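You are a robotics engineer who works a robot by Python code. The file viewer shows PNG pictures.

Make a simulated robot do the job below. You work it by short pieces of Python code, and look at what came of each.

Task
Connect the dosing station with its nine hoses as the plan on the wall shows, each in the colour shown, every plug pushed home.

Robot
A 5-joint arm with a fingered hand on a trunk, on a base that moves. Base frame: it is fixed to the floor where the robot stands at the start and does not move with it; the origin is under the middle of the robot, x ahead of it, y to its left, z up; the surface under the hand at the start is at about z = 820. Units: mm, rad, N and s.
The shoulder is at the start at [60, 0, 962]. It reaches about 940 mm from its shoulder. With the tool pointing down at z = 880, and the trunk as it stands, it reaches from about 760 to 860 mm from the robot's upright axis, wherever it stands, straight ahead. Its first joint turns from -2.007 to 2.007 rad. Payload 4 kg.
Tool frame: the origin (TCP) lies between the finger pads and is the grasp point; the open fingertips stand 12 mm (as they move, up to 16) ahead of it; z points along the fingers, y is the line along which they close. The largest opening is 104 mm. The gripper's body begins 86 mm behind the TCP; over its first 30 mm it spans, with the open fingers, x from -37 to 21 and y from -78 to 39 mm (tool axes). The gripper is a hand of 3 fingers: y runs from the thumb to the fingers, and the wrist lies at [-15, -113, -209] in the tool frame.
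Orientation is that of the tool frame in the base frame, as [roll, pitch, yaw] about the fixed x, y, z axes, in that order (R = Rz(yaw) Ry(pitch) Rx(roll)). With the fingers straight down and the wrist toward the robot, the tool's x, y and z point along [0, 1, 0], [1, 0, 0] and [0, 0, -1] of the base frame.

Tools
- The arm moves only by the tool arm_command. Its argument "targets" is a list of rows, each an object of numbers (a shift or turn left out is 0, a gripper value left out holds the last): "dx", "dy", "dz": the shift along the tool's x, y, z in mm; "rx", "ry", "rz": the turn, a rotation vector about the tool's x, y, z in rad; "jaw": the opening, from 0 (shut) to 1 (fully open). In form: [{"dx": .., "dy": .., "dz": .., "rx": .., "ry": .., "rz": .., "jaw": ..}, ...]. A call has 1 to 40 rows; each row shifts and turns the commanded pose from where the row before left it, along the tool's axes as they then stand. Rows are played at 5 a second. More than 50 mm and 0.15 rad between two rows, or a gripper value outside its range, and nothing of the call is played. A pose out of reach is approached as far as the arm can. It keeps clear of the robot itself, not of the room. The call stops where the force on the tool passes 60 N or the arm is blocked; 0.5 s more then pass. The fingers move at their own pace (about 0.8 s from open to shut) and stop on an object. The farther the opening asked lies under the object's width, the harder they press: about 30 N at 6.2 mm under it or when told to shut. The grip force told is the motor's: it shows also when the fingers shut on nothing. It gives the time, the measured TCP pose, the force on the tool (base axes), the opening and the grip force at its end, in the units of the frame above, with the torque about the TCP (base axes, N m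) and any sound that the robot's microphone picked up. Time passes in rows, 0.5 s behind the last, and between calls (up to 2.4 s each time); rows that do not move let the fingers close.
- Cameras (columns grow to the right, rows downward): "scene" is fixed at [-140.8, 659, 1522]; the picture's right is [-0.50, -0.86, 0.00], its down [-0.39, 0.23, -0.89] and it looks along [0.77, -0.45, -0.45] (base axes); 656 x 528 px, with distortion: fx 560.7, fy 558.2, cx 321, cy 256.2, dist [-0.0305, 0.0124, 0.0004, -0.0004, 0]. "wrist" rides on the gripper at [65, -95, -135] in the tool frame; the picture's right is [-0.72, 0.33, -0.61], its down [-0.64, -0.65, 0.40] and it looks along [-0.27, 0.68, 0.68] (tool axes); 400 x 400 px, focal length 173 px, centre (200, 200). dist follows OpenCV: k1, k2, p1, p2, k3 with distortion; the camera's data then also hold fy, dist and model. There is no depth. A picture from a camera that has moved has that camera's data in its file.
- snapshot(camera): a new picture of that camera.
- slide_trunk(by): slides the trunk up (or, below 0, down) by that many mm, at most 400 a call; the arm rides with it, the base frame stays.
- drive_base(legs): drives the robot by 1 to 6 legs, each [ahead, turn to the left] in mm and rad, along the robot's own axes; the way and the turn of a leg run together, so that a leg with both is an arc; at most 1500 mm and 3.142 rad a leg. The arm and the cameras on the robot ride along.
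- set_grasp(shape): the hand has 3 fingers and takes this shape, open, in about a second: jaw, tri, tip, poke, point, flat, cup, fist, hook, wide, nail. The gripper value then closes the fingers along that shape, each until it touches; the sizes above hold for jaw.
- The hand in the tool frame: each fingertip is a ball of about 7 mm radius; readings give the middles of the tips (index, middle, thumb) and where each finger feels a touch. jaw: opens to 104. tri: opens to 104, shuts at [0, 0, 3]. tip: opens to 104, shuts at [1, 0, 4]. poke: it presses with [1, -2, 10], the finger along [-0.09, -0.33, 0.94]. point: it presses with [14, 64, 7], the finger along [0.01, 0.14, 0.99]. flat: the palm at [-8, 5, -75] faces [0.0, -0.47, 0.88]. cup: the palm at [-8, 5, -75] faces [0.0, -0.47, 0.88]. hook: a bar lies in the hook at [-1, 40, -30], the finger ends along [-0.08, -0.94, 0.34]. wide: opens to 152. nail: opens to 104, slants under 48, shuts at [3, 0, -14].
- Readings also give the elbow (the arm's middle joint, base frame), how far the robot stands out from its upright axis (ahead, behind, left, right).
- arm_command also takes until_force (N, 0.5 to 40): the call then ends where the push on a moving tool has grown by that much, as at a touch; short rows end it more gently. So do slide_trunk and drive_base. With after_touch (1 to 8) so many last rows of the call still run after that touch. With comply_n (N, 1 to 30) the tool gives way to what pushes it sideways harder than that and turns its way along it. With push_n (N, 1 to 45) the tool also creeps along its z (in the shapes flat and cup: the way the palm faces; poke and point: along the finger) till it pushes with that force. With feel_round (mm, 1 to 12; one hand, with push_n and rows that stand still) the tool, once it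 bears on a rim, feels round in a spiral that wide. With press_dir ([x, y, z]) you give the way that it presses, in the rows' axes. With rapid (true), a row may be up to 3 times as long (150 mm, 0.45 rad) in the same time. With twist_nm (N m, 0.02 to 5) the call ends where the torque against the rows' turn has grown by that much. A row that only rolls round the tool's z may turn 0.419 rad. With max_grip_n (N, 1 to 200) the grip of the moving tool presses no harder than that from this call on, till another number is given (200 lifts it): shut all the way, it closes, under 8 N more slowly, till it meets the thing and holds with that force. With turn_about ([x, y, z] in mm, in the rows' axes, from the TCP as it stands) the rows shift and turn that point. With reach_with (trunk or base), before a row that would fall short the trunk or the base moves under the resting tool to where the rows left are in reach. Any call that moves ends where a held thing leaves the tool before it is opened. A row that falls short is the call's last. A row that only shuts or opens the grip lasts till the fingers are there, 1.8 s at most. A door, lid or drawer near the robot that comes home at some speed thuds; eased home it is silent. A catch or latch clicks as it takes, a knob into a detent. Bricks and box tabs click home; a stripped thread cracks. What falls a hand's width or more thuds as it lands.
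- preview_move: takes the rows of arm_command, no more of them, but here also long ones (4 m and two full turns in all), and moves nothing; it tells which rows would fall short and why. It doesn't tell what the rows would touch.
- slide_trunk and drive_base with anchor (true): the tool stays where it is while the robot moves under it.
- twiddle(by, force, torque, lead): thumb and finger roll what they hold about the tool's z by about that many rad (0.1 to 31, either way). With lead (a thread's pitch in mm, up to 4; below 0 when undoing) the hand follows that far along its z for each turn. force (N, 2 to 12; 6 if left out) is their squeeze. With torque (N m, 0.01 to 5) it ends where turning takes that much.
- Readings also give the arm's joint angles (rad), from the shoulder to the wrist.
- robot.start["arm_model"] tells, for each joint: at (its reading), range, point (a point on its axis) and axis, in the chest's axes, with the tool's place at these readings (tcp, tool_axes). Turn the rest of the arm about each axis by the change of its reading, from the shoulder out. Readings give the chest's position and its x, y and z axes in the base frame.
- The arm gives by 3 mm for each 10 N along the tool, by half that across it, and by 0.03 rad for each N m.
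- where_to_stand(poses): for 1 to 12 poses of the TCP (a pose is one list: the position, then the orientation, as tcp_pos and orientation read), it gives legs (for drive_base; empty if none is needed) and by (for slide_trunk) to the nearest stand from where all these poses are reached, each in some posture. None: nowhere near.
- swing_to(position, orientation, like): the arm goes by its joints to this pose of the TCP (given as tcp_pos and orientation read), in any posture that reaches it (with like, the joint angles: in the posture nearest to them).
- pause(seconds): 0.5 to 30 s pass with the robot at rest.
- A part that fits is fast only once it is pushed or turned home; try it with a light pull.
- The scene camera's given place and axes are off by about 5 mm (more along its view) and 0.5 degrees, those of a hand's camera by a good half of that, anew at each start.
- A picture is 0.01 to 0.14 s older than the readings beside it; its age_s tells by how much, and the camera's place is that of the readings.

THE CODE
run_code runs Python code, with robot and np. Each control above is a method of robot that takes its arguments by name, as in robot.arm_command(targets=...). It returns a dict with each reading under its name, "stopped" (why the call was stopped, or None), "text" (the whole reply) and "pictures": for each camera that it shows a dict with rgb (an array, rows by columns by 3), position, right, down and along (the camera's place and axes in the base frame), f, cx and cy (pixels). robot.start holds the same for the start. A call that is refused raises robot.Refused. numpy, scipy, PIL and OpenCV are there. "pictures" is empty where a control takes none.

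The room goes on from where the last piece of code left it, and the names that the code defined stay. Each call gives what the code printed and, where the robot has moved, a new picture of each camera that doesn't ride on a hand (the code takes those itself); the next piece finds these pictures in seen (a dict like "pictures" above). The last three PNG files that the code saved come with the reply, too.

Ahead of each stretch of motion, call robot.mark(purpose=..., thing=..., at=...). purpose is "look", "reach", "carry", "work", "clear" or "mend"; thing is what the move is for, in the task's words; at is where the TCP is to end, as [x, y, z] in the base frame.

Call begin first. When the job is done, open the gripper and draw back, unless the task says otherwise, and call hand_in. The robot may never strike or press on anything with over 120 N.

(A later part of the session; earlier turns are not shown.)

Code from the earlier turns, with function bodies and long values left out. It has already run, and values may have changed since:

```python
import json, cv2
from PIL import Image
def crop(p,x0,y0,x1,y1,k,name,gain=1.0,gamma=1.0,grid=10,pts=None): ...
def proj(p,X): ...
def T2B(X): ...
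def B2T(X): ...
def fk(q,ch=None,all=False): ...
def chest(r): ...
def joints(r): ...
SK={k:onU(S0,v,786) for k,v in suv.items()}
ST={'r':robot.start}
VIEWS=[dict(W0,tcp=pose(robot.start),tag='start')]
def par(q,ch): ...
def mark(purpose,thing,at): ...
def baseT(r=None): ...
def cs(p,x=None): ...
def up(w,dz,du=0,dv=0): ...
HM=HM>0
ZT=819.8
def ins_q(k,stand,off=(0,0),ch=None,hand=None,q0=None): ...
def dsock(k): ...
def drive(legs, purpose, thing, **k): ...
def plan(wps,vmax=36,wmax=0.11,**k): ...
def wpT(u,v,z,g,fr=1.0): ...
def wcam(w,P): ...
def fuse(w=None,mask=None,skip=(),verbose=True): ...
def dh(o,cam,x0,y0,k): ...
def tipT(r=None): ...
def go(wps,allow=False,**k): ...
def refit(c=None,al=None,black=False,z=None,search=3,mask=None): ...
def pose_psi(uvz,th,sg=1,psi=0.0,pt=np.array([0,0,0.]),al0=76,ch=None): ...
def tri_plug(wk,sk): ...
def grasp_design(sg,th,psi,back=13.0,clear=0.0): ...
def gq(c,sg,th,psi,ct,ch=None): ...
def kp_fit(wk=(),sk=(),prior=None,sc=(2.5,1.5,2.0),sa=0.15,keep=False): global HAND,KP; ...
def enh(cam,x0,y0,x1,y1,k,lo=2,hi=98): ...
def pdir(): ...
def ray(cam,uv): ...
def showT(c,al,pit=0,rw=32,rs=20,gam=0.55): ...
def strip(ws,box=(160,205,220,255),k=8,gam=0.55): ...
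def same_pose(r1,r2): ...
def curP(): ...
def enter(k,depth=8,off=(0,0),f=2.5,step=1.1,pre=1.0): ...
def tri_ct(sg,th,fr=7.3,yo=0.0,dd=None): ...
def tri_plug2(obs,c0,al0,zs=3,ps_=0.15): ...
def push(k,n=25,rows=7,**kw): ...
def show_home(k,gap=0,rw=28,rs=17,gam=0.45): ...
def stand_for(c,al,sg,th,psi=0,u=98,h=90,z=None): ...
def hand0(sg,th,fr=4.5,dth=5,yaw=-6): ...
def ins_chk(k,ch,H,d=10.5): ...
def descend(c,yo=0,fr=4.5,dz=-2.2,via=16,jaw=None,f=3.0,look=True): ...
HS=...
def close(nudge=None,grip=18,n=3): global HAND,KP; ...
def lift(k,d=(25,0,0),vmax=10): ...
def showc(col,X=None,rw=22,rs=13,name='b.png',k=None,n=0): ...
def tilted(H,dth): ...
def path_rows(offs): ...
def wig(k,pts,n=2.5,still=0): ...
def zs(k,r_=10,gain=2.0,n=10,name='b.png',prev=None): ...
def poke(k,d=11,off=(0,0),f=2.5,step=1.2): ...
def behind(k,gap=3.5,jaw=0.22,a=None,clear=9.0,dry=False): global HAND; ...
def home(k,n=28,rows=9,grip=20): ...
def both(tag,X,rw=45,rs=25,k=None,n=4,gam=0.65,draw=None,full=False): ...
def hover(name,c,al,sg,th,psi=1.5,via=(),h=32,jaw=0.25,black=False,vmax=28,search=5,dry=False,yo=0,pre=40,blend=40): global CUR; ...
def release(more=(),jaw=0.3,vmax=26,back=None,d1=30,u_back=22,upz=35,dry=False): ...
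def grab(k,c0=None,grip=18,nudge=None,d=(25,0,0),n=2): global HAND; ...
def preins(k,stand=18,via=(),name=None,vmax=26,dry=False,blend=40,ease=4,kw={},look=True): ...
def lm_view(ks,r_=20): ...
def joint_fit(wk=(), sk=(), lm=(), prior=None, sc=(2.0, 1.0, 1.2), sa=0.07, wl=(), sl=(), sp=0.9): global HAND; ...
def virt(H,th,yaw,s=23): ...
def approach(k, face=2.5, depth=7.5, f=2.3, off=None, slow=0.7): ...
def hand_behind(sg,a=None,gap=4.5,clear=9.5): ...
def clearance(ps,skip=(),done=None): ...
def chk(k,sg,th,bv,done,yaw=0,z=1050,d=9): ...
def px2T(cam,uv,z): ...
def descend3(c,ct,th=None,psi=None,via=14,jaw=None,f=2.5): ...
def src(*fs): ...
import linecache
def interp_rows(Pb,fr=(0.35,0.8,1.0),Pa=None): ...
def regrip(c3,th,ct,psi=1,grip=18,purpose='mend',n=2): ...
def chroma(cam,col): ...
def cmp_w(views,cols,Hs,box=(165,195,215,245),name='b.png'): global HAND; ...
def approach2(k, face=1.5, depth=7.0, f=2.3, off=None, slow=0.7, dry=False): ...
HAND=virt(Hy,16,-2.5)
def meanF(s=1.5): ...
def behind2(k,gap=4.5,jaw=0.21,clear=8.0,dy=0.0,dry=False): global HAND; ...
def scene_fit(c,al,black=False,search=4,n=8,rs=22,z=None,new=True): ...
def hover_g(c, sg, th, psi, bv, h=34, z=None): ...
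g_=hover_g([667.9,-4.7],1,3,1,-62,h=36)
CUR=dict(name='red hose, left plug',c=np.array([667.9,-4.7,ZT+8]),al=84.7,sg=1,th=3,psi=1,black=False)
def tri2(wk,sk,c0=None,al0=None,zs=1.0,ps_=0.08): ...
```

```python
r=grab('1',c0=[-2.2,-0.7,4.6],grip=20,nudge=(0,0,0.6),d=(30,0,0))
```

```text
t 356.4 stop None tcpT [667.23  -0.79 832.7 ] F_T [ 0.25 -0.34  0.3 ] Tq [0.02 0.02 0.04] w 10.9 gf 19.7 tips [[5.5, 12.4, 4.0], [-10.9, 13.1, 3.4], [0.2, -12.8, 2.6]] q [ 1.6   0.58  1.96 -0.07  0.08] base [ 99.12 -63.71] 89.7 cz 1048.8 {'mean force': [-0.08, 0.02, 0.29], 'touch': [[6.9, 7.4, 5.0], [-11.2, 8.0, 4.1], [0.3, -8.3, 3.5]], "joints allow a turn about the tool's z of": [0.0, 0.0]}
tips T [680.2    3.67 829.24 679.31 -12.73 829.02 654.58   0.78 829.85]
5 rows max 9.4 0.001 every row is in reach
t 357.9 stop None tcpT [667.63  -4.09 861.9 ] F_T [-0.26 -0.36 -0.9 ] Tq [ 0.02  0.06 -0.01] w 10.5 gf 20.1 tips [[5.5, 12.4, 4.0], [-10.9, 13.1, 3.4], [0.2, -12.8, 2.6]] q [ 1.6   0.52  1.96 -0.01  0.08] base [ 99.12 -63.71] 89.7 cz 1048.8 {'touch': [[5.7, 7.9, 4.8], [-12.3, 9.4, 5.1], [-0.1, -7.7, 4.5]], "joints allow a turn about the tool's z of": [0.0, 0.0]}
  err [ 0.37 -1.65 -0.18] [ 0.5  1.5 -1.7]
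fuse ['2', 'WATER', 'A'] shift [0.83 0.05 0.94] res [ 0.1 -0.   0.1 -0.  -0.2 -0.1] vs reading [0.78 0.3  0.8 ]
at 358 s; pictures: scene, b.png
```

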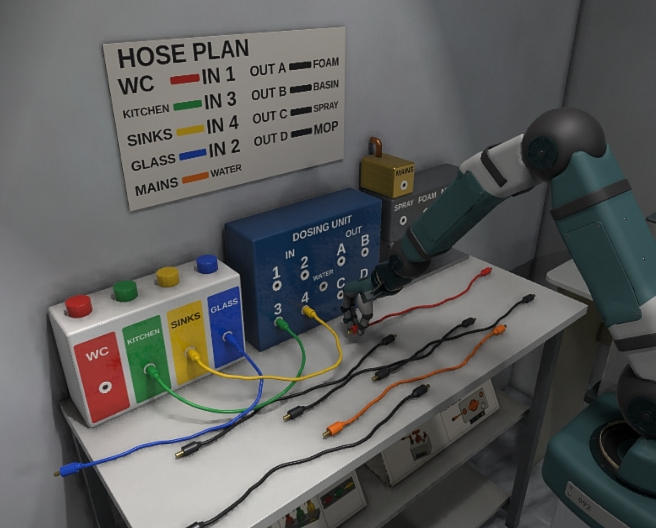

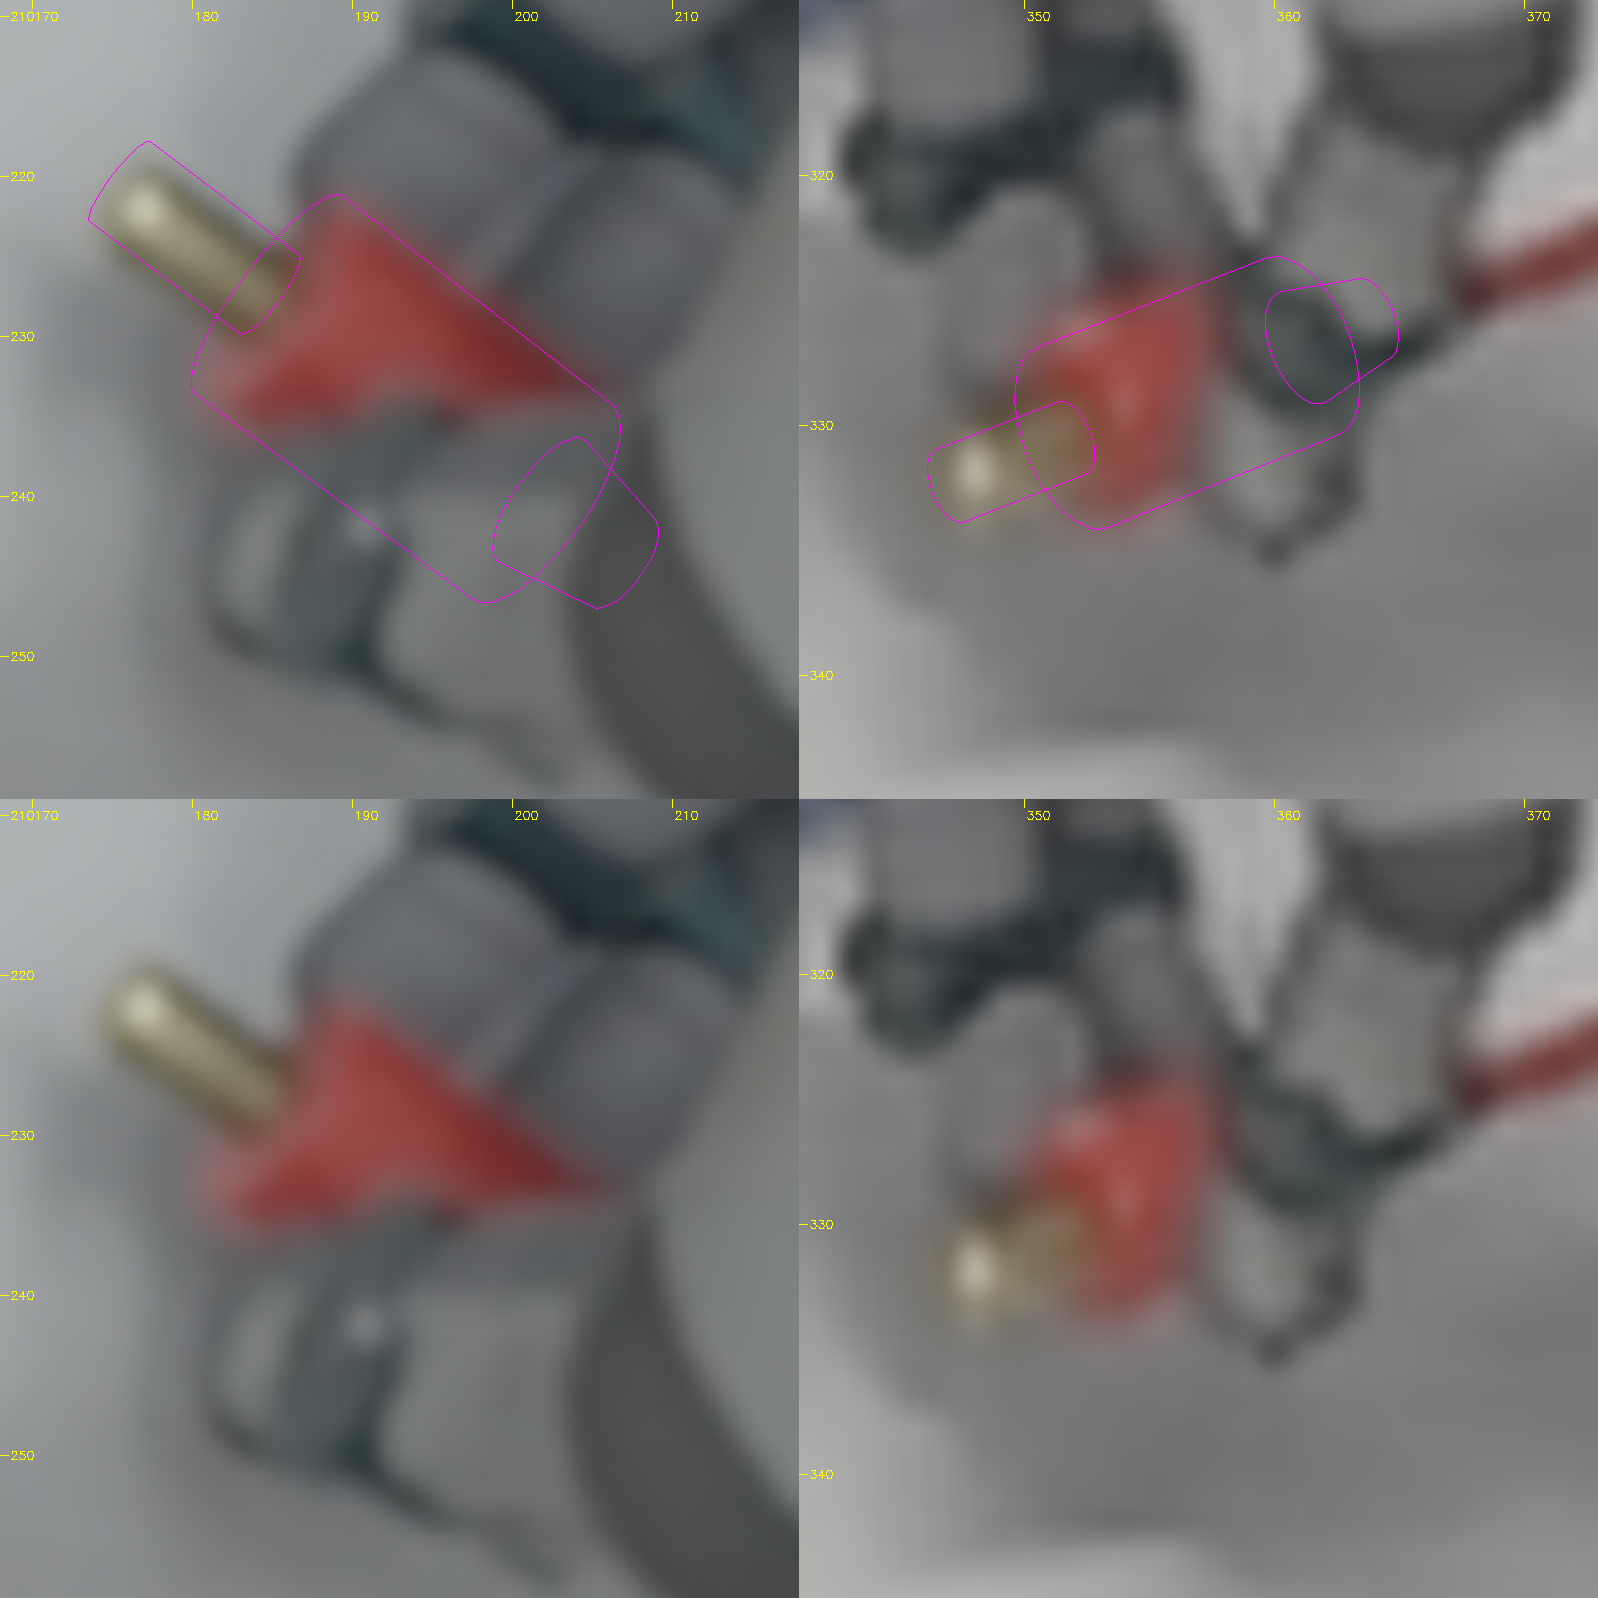

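```python
def to_pause(k,th=8,yaw=1,via=(),stand=14,dq=0.45,back=16,vmax=24,dry=False,blend=45):
    ch=chest(ST['r']); Hv=virt(HAND,th,yaw); g=par(ins_q(k,stand,hand=Hv),ch); sg=np.sign(HAND['a'][0]); g1=up(g,0,-back); g1[4]-=dq*sg
    wp=[v(g1) if callable(v) else v for v in via]+[g1]; qs,ps=plan(wp,vmax=vmax,blend=blend,ease=4); print(len(qs),'clear',clearance(ps),'in',clearance([fk(ins_q(k,-10,hand=Hv),ch)]))
    if dry: print(np.array([np.r_[B2T(p),np.degrees(np.arctan2(*B2T(R@HAND['a'])[[1,0]]))] for p,R in ps]).round(0).astype(int).tolist()); return qs,ps
    mark('carry',CUR['name']+' to '+k,g[:3]); r=go(wp,vmax=vmax,blend=blend,ease=4); pin_view(k); return r
def pin_view(k,n=10,rw=16,rs=10,name='b.png',new=True,s0=14):
    if new: both('pin '+k,T2B(SK[k]),n=n,full=True); fuse()
    p,R=curP(); print('tip-socket',tipT()[0]-SK[k],tipT()[1]); X=p+R@(HAND['c']+s0*HAND['a']); out=[]
    for cam,r_ in((wcam(ST['W'],(p,R)),rw),(cs(ST['S']),rs)):
        c=proj(cam,X)[0].round(); kk=350/r_; o=crop(cam,c[0]-r_,c[1]-r_,c[0]+r_,c[1]+r_,kk,None,gamma=0.6,gain=1.2,grid=2 if r_<14 else 5)[:699,:699]; o2=o.copy()
        dh(o,cam,c[0]-r_,c[1]-r_,kk); dsock(k)(o,cam,c[0]-r_,c[1]-r_,kk)
        for s_ in (21,11.5):
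            u_=proj(cam,p+R@(HAND['c']+s_*HAND['a']))[0]; cv2.drawMarker(o,tuple(((u_-c+r_)*kk).round().astype(int)),(255,0,255),0,10,1); print(s_,u_,end=' ')
        print(); out.append(np.vstack([o,o2]))
    Image.fromarray(np.hstack(out)).save(name)
via_=[lambda g:wpT(668,10,945,g,0.1),lambda g:wpT(680,85,975,g,0.5)]
_=to_pause('1',via=via_,dry=True)
```

```text
18 clear {'dos': (10.8, 6)} in {'dos': (-1.8, 4)}
[[667, -3, 865, 84], [668, -1, 875, 84], [668, 1, 890, 83], [668, 5, 912, 81], [669, 14, 933, 79], [671, 28, 949, 75], [673, 43, 958, 71], [676, 57, 964, 66], [679, 69, 968, 61], [683, 80, 970, 56], [687, 89, 972, 51], [692, 96, 972, 46], [697, 102, 971, 40], [702, 108, 970, 35], [707, 113, 969, 30], [711, 116, 968, 26], [713, 119, 967, 24], [714, 120, 967, 23]]
at 358 s; pictures: none, as the robot has not moved
```

```python
r=to_pause('1',th=9,yaw=-2,via=via_)
```

```text
19 clear {'dos': (13.3, 6)} in {'dos': (-0.4, 11)}
19 rows max 22.7 0.098 every row is in reach
t 361.9 stop None tcpT [714.13 121.07 967.8 ] F_T [ 0.61 -1.31 -0.3 ] Tq [0.   0.02 0.06] w 10.9 gf 19.9 tips [[5.5, 12.4, 4.0], [-11.7, 12.5, 3.1], [0.2, -12.8, 2.6]] q [1.43 0.69 1.23 1.12 1.4 ] base [ 99.12 -63.71] 89.7 cz 1048.8 {'touch': [[6.0, 7.9, 5.2], [-11.6, 8.9, 4.3], [0.2, -7.9, 3.5]], "joints allow a turn about the tool's z of": [0.349, 0.0]}
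  err [0.24 0.19 0.28] [ 0.1  2.9 -1.6]
fuse [] shift [0. 0. 0.] res [] vs reading [-0.96 -0.85 -0.8 ]
tip-socket [-33.5    9.34  -0.56] [19.69  3.3 ]
21 [178.11 222.28] 11.5 [185.14 227.6 ] 
21 [284.7 294.2] 11.5 [288.76 295.7 ]
at 362 s; pictures: scene, a.png, b.png
```

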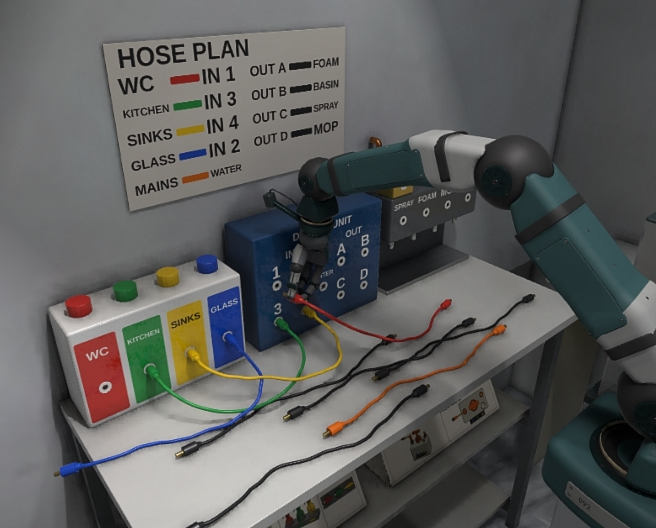

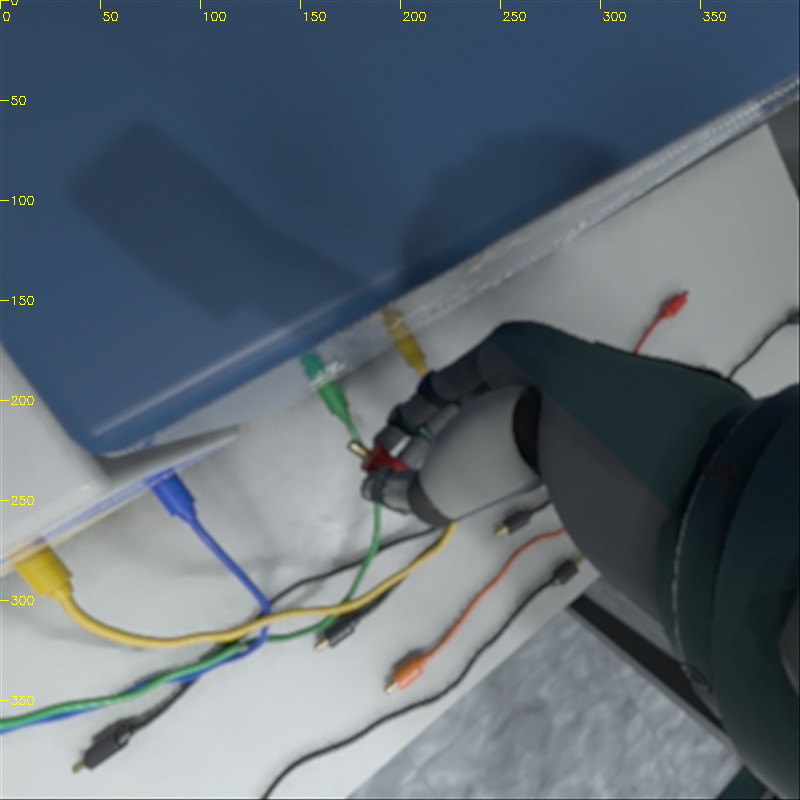

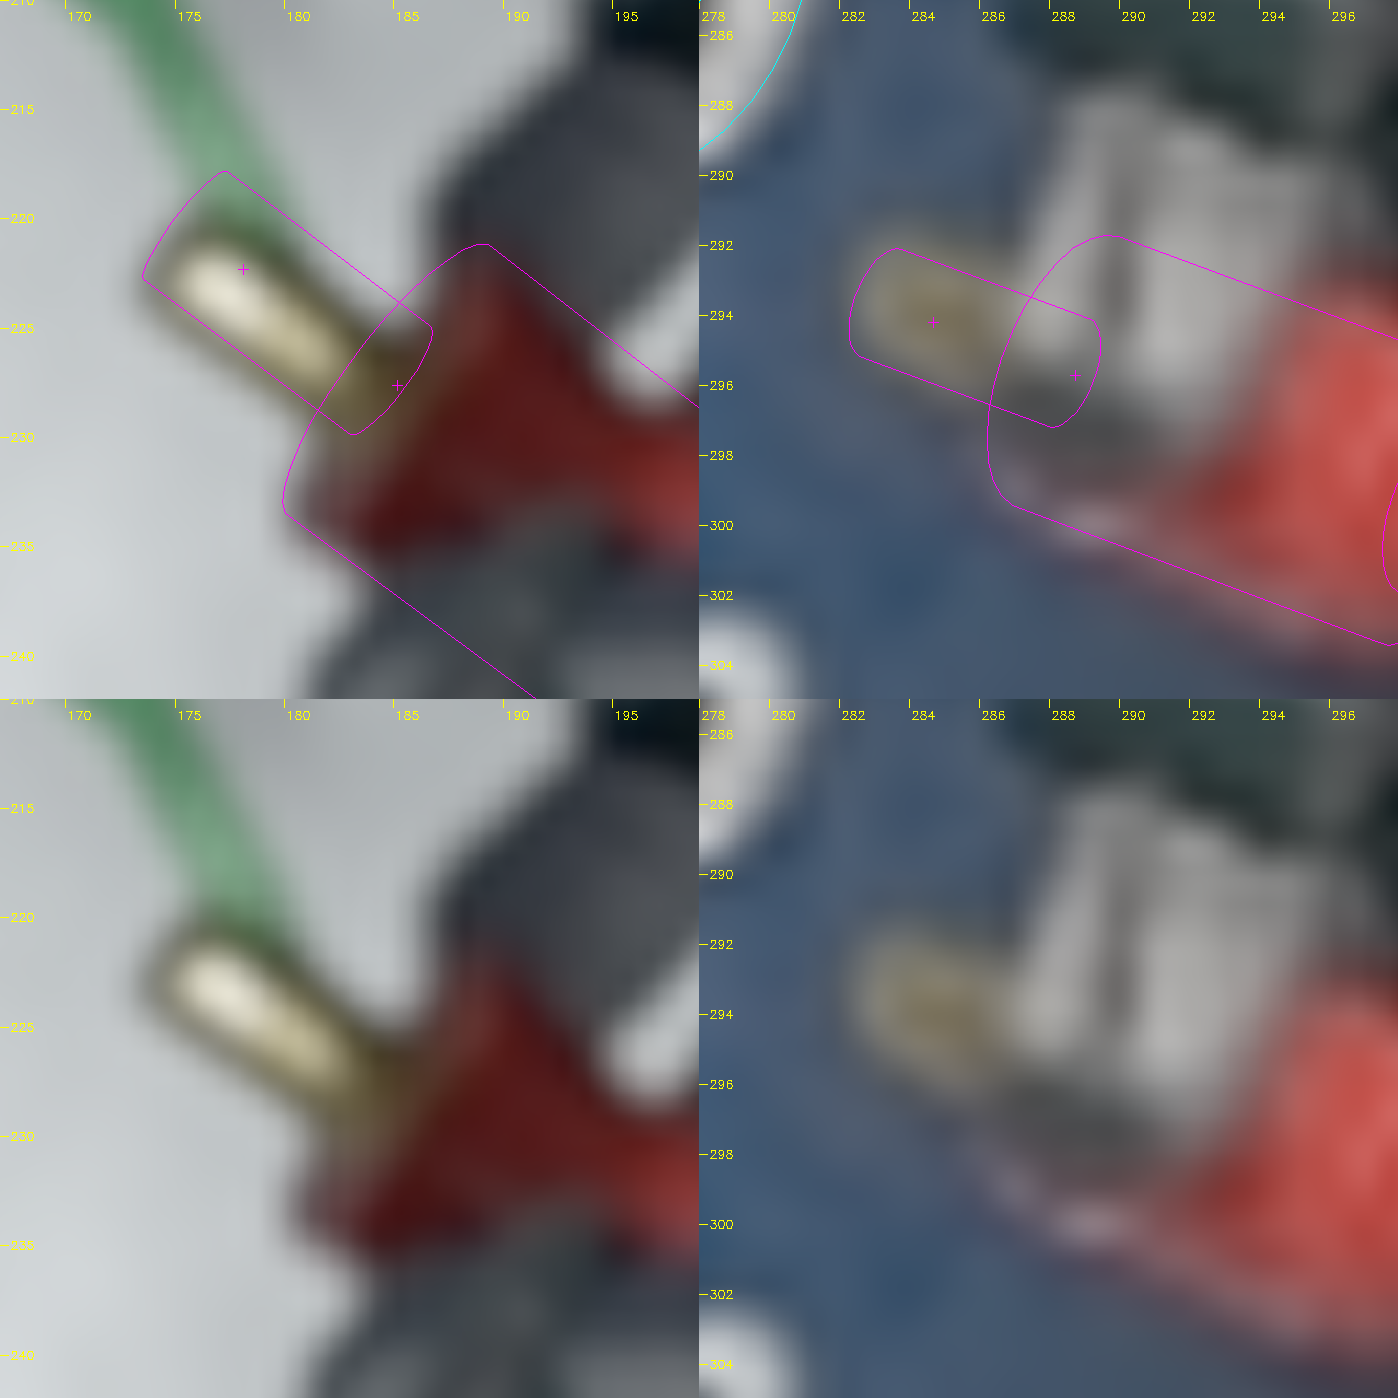

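```python
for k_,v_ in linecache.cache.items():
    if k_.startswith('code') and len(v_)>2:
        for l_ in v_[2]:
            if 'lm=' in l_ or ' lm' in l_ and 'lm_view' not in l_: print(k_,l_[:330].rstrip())
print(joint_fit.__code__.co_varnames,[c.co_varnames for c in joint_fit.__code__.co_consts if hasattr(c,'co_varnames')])
lm_view(['3','4','GLASS'],r_=16)
```

```text
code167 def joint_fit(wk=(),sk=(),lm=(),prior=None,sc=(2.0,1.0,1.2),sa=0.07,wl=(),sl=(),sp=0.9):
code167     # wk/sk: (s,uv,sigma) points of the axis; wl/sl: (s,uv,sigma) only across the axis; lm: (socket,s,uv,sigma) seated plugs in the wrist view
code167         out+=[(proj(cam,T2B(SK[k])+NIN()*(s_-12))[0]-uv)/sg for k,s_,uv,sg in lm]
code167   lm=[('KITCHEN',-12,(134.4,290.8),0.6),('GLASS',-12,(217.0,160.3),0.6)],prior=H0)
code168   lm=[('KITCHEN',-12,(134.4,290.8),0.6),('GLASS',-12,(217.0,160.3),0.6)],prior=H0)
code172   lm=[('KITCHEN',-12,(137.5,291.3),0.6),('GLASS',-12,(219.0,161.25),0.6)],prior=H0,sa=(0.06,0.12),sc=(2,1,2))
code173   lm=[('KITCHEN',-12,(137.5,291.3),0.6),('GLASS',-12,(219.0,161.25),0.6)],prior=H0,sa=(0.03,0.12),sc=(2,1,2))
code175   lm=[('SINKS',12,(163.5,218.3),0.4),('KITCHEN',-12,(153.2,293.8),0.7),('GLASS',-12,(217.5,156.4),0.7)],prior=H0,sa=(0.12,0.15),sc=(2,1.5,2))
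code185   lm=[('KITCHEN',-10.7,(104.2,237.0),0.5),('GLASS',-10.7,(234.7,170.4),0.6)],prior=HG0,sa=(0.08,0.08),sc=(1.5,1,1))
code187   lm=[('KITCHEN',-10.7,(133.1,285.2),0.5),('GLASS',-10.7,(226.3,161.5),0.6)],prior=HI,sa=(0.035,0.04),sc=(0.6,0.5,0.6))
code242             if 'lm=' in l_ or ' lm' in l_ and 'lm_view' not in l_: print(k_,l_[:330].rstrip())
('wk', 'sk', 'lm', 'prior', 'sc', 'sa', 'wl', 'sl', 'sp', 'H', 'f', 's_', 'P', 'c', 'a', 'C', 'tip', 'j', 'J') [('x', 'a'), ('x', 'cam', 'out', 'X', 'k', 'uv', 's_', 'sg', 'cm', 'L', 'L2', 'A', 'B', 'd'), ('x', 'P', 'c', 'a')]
at 362 s; pictures: c.png
```

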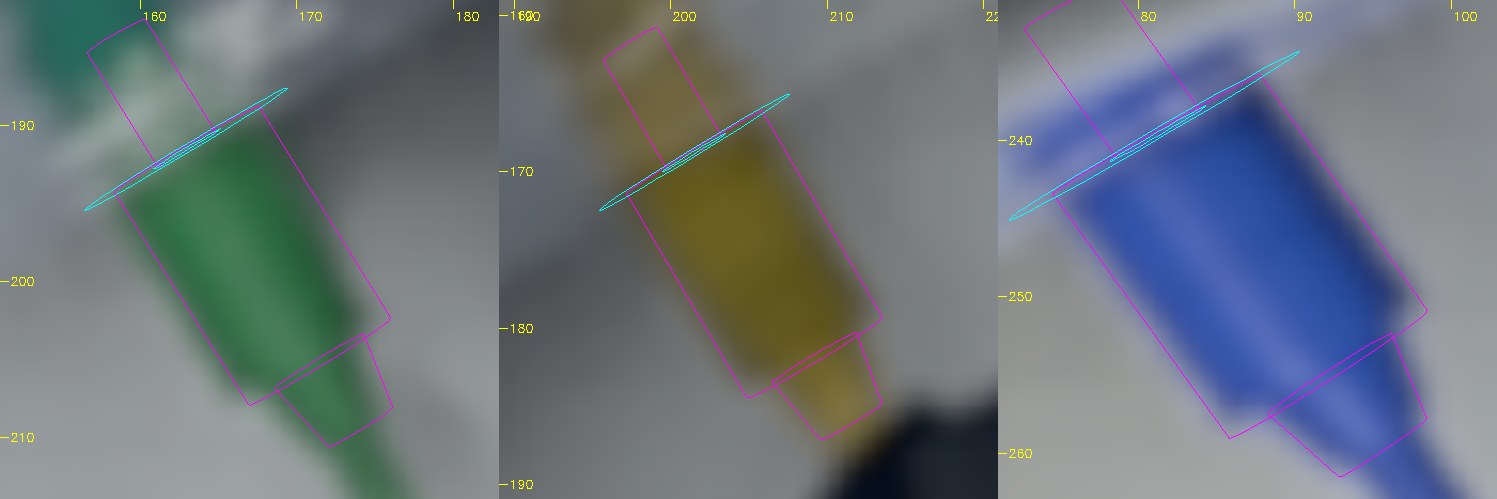

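```python
H0=dict(c=np.array([-2.2,-0.7,4.6]),a=hand0(1,4,dth=0,yaw=-1.5)['a'])
joint_fit(wk=[(21,(177.3,223.0),0.35),(11.5,(184.7,228.0),0.5)],sk=[(21,(284.6,294.2),0.3)],sl=[(0,(293.6,297.9),0.5)],
  lm=[('3',-10.7,(169.9,204.4),0.5),('4',-10.7,(208.2,181.0),0.5),('GLASS',-10.7,(91.4,253.9),0.6)],prior=H0,sc=(1.0,0.7,0.9),sa=(0.05,0.06))
HI=dict(HAND); pin_view('1',new=False)
for th,yw in ((8,-2),(9,-3),(10,-4),(11,-3)):
    Hv=virt(HI,th,yw); print(th,yw,[clearance([fk(ins_q('1',st,hand=Hv),chest(ST['r']))]) for st in (-7,-10)])
print(HS[[0,4,6,11]])
```

```text
shift [-0.44 -0.47  0.14] c [-1.99 -0.8   4.96] theta 3.3 yaw -2.3 res [ 1.2 -0.2  0.2  0.2 -0.5  0.1  0.2 -0.  -0.3  0.   0.1  0.2  0.7] tip sd [0.46 0.46 0.7 ]
tip-socket [-34.16  10.07  -0.13] [21.72  4.42]
tip-socket [-34.16  10.07  -0.13] [21.72  4.42]
21 [177.36 222.99] 11.5 [184.57 228.01] 
21 [284.63 294.27] 11.5 [288.79 295.78] 
8 -2 [{'dos': (1.7, 11)}, {'dos': (-1.3, 11)}]
9 -3 [{'dos': (2.4, 11)}, {'dos': (-0.6, 11)}]
10 -4 [{'dos': (3.2, 11)}, {'dos': (0.2, 11)}]
11 -3 [{'dos': (3.6, 0)}, {'dos': (0.6, 0)}]
[[  6.  13.   4.   7.]
 [  9.  38. -32.  10.]
 [ 12.  30. -72.  12.]
 [  4. -25. -65.  19.]]
at 362 s; pictures: b.png
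```

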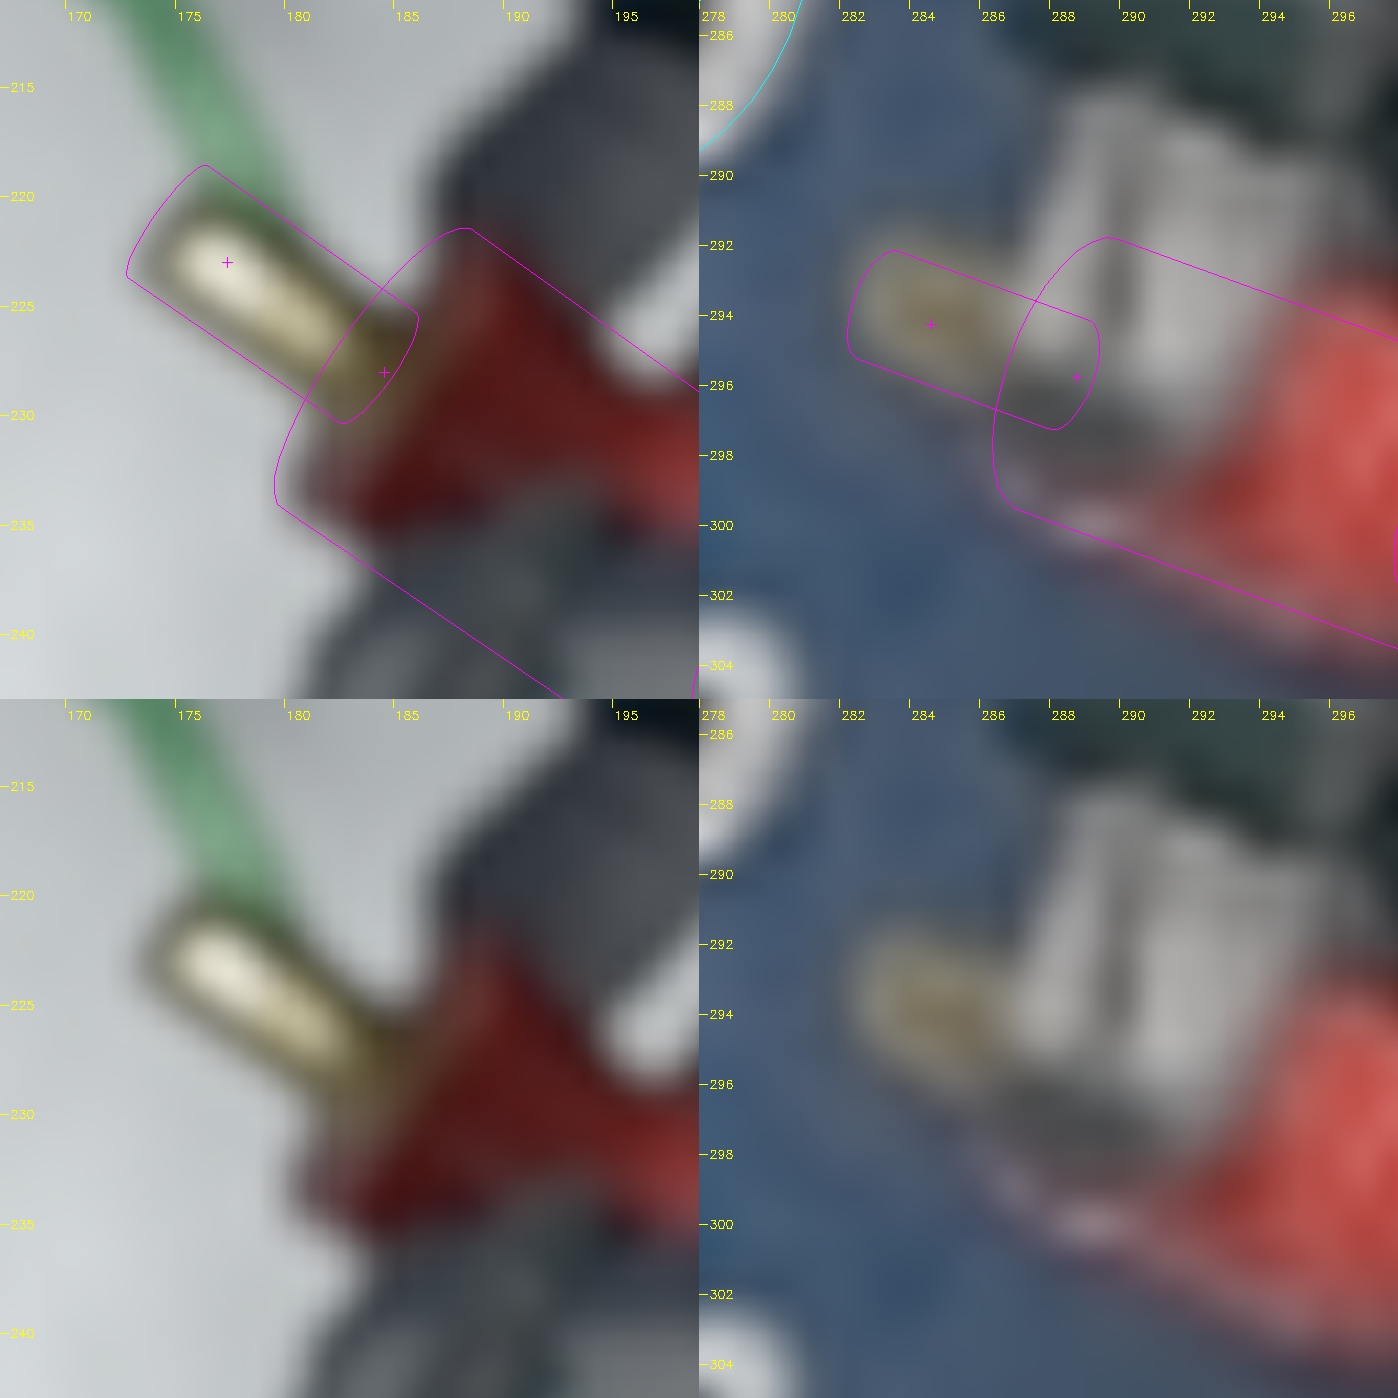

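```python
def to_stand(k,H,th,yaw,stand=10,vmax=10):
    global HAND
    HAND=virt(H,th,yaw); ch=chest(ST['r']); g=par(ins_q(k,stand,q0=joints(ST['r'])),ch); qs,ps=plan([g],vmax=vmax,ease=2); print(clearance(ps))
    mark('carry',CUR['name']+' to '+k,g[:3]); r=go([g],vmax=vmax,ease=2); HAND=dict(H); pin_view(k); return r
r=to_stand('1',HI,8,-1.5); lm_view(['3','4','GLASS'],r_=16)
```

```text
{'dos': (14.3, 6)}
6 rows max 4.9 0.101 every row is in reach
t 363.9 stop None tcpT [733.62 120.18 968.1 ] F_T [-0.23 -0.17  0.5 ] Tq [ 0.01  0.01 -0.05] w 10.4 gf 19.8 tips [[3.7, 12.5, 4.2], [-10.9, 11.5, 3.0], [0.2, -12.8, 2.6]] q [1.42 0.72 1.19 1.14 1.83] base [ 99.12 -63.71] 89.7 cz 1048.8 {'touch': [[4.0, 7.7, 5.3], [-10.6, 7.7, 3.0], [0.3, -7.8, 3.8]], "joints allow a turn about the tool's z of": [0.0, 0.0]}
  err [-0.03  0.76  0.68] [ 1.4  0.3 -4.6]
fuse [] shift [0. 0. 0.] res [] vs reading [-0.13 -0.06 -0.49]
tip-socket [-10.17   0.57   0.42] [-2.77  4.23]
21 [177.36 222.99] 11.5 [184.57 228.01] 
21 [280.62 288.15] 11.5 [283.25 290.37]
at 365 s; pictures: scene, a.png, b.png, c.png
```

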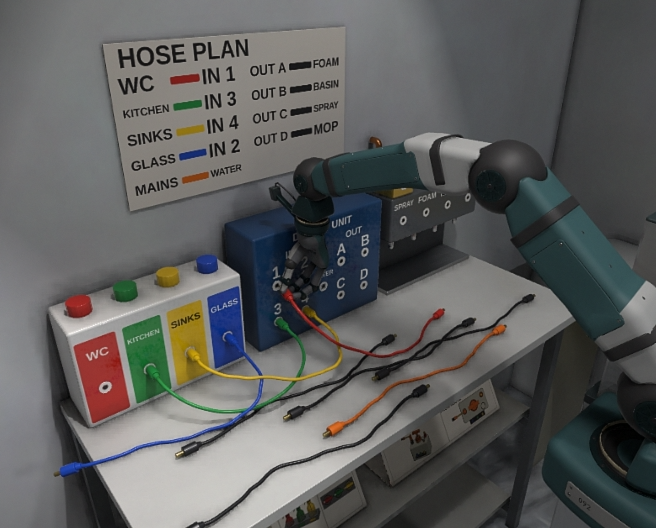

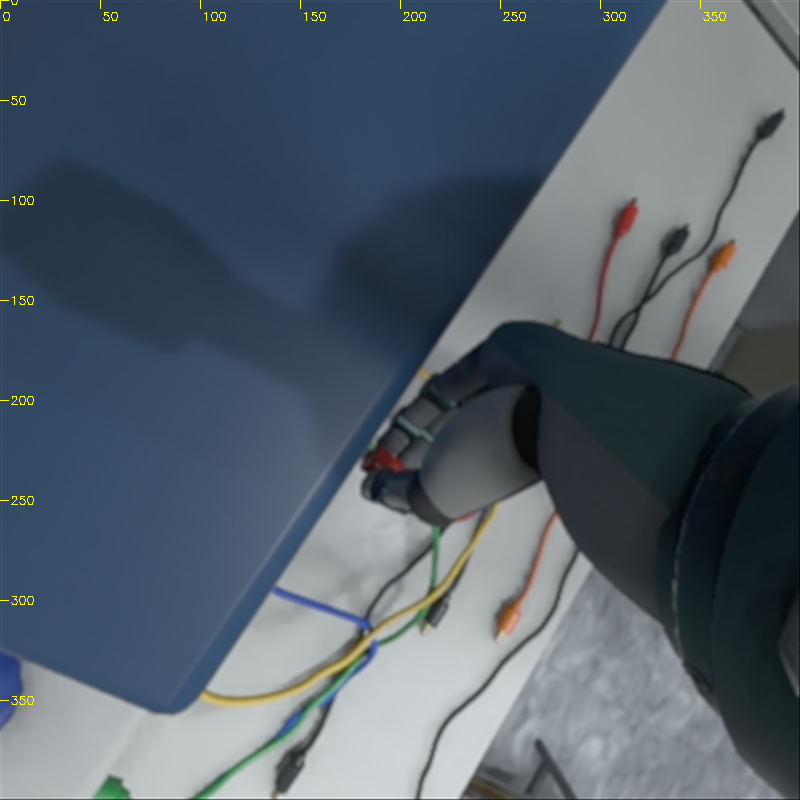

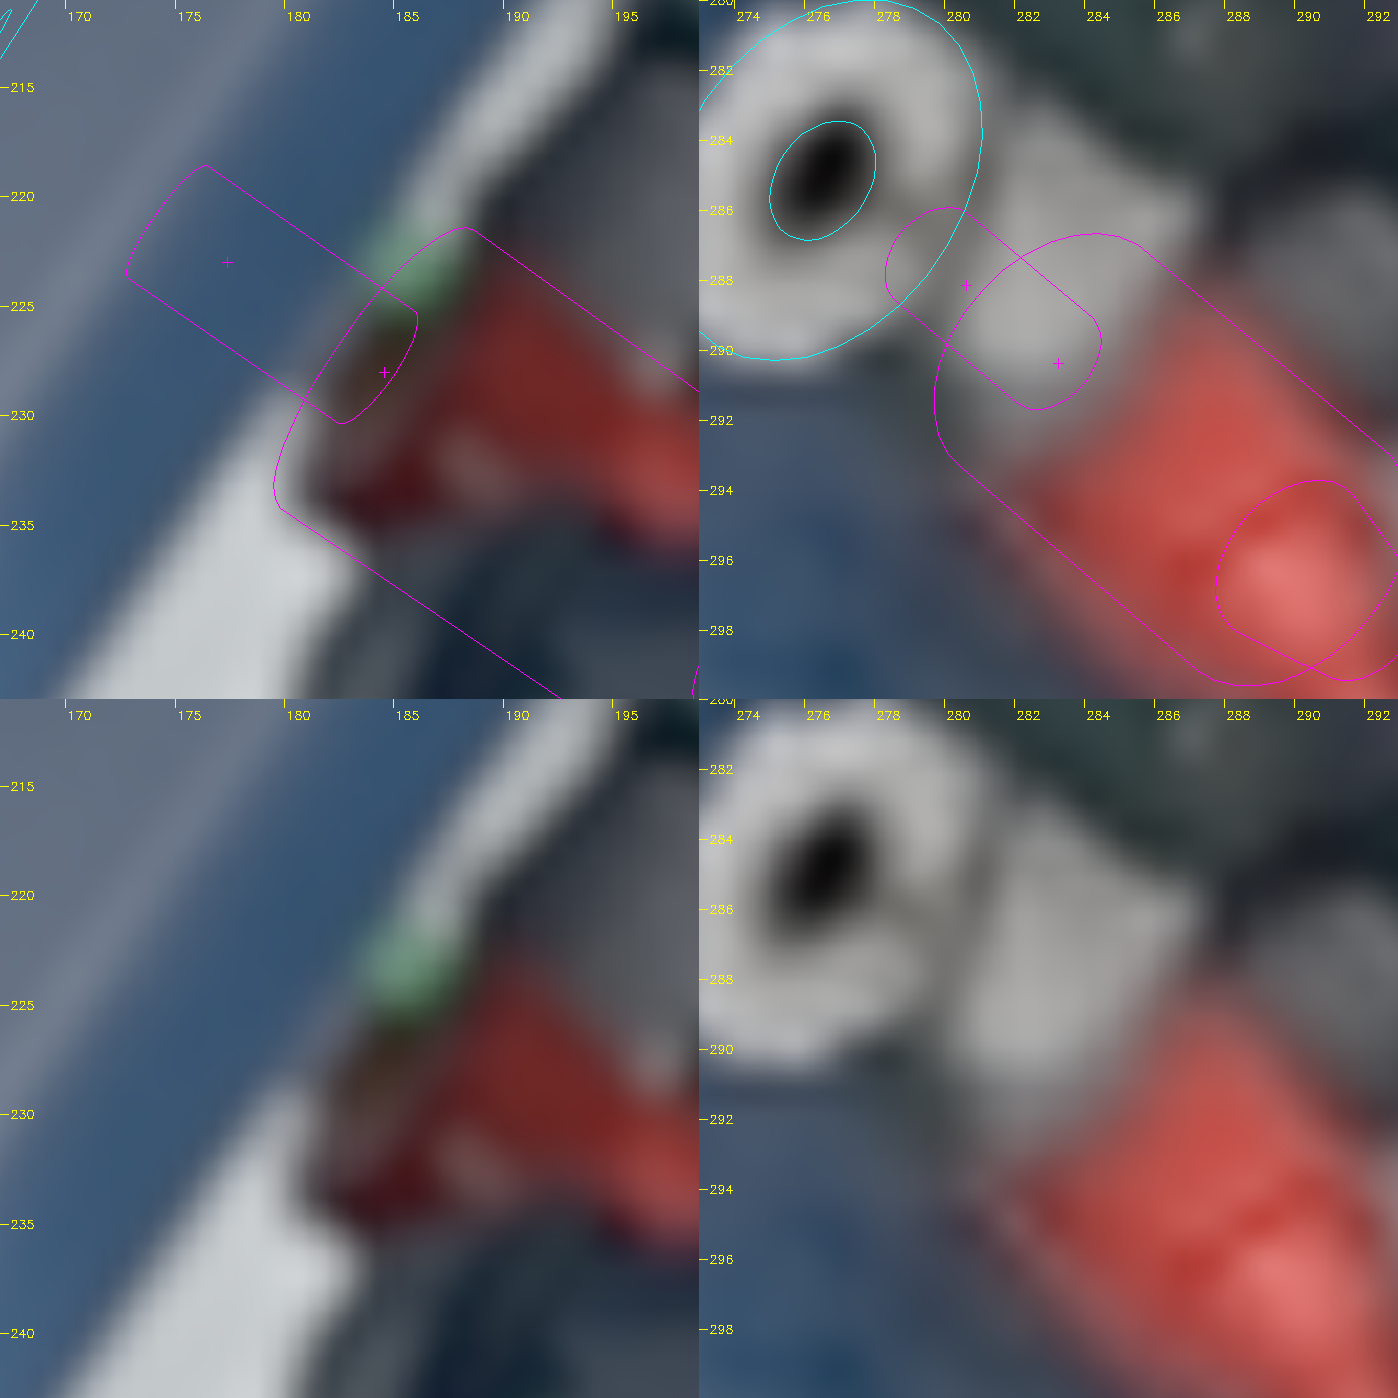

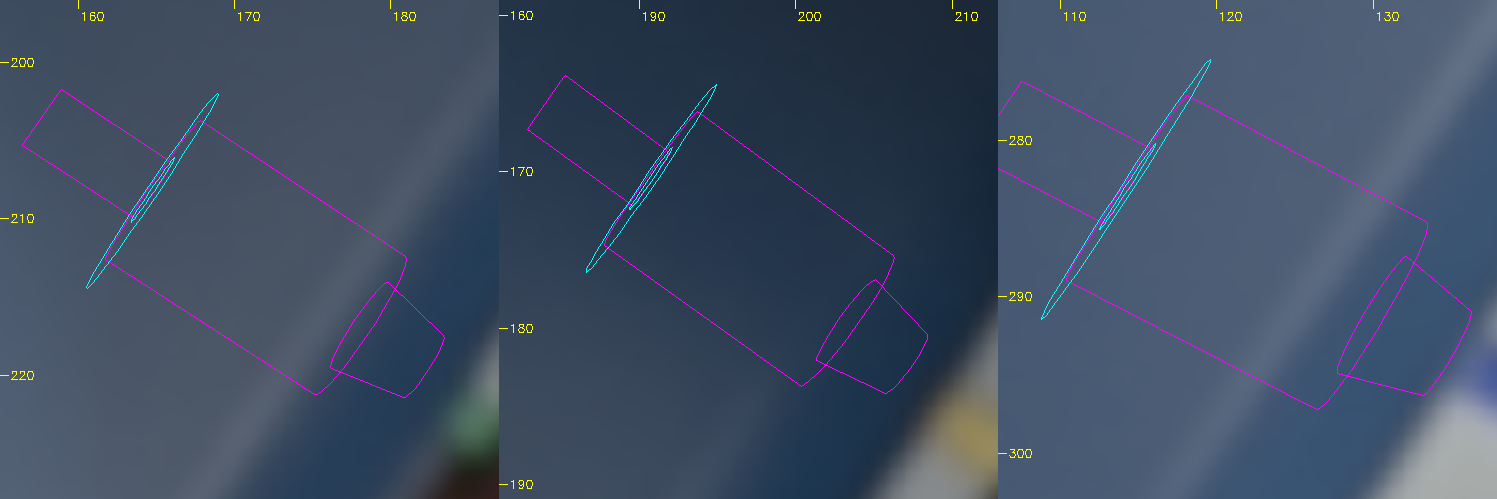

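```python
def diff_view(k,Sref,r_=8,name='b.png',du=-6):
    s=cs(ST['S']); c=proj(s,T2B(SK[k]+[du,0,0]))[0].round(); kk=300/r_; bx=(c[0]-r_,c[1]-r_,c[0]+r_,c[1]+r_); ims=[]
    ratio=np.clip(s['rgb'].astype(float)/(Sref['rgb'].astype(float)+1)*170,0,255)
    for cam in (Sref,s,dict(rgb=ratio)):
        o=crop(cam,*bx,kk,None,gamma=1.0,gain=1.3 if 'f' in cam else 1.0,grid=2)[:599,:599]; dsock(k)(o,s,bx[0],bx[1],kk)
        if cam is not Sref: dh(o,s,bx[0],bx[1],kk)
        ims.append(o)
    Image.fromarray(np.hstack(ims)).save(name)
diff_view('1',VIEWS[-4]['scene'],name='c.png')
cmp_w([VIEWS[-2],ST['W']],'rr',[HI,HI],box=(172,214,208,250))
```

```text
at 365 s; pictures: c.png, b.png
```

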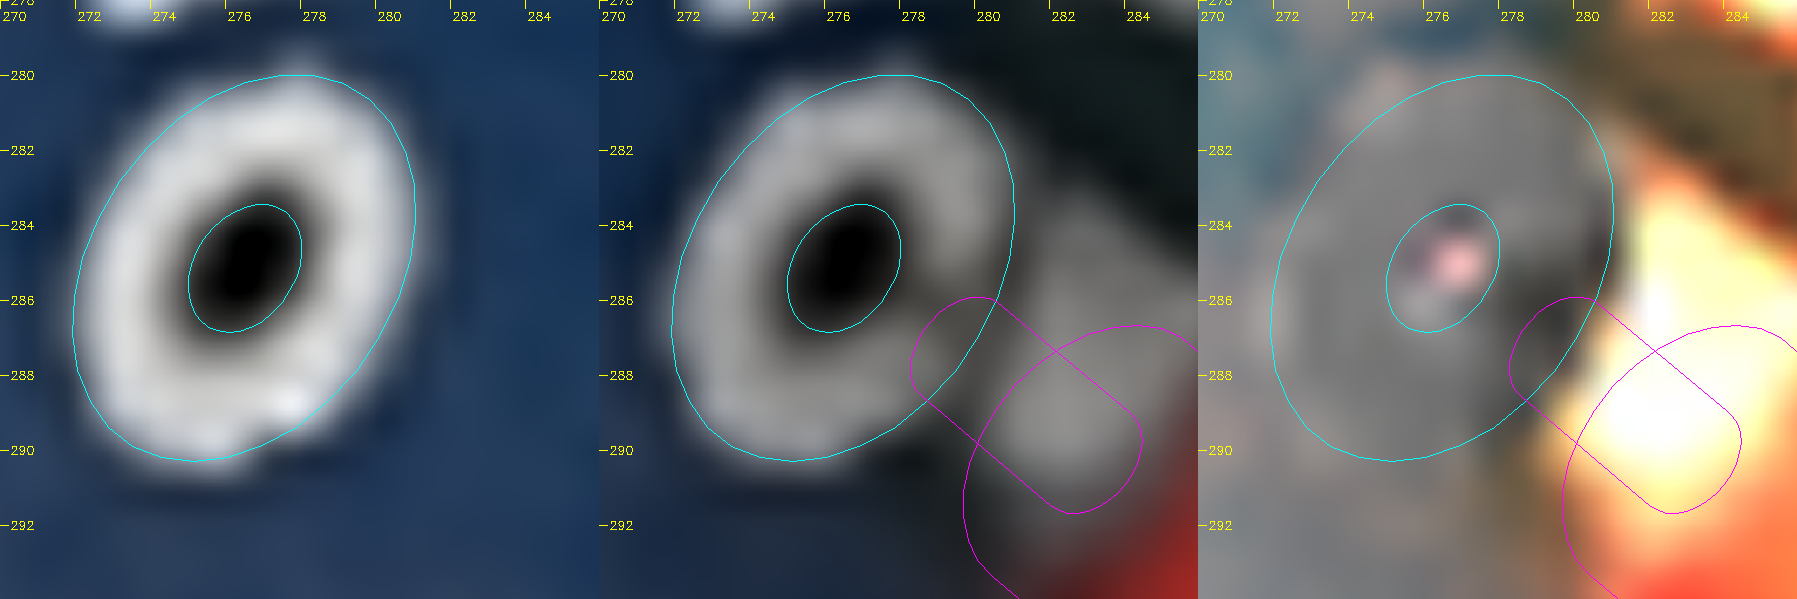

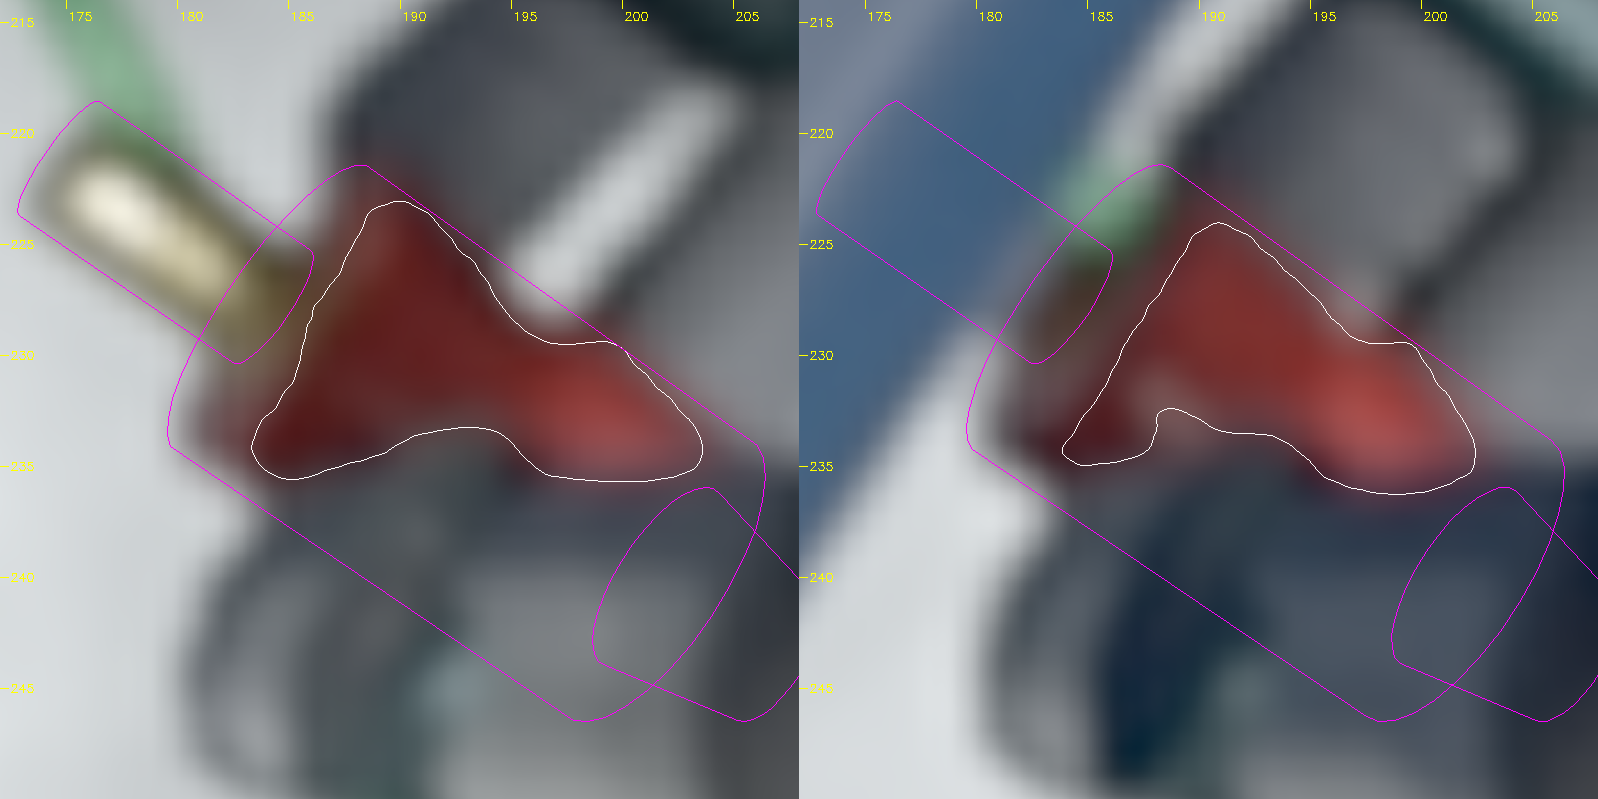

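```python
HAND=virt(HI,8,-1.5); t=approach2('1',face=3.0,depth=8.5,off=(0.6,-0.3)); both('in 1',T2B(SK['1']),n=10); fuse(); diff_view('1',VIEWS[-5]['scene'],r_=11,du=-12)
```

```text
side corr [-0.12 -0.5 ] turn [-0.49  0.02]
14 rows, slow from 5 {'dos': (0.1, 11)}
t 367.5 stop stopped in row 7: the force on the tool changed by as much as was asked; the commanded pose now lies on the row's line, as far along as the tool got tcpT [747.2  120.31 967.3 ] F_T [-1.04 -0.85 -0.7 ] Tq [ 0.01 -0.03  0.01] w 9.6 gf 20.2 tips [[7.0, 10.8, 4.2], [-10.8, 12.7, 2.8], [-1.3, -12.4, 3.8]] q [1.42 0.76 1.12 1.17 1.82] base [ 99.12 -63.71] 89.7 cz 1048.8 {'touch': [[7.1, 7.0, 3.5], [-11.8, 7.3, 5.8], [-0.5, -9.2, 3.7]], "joints allow a turn about the tool's z of": [0.0, 0.0], 'stopped in row 7': "the force on the tool changed by as much as was asked; the commanded pose now lies on the row's line, as far along as the tool got"}
tip-socket [ 3.56  0.89 -0.13]
fuse [] shift [0. 0. 0.] res [] vs reading [-1.35 -0.22 -0.32]
at 367 s; pictures: scene, b.png
```

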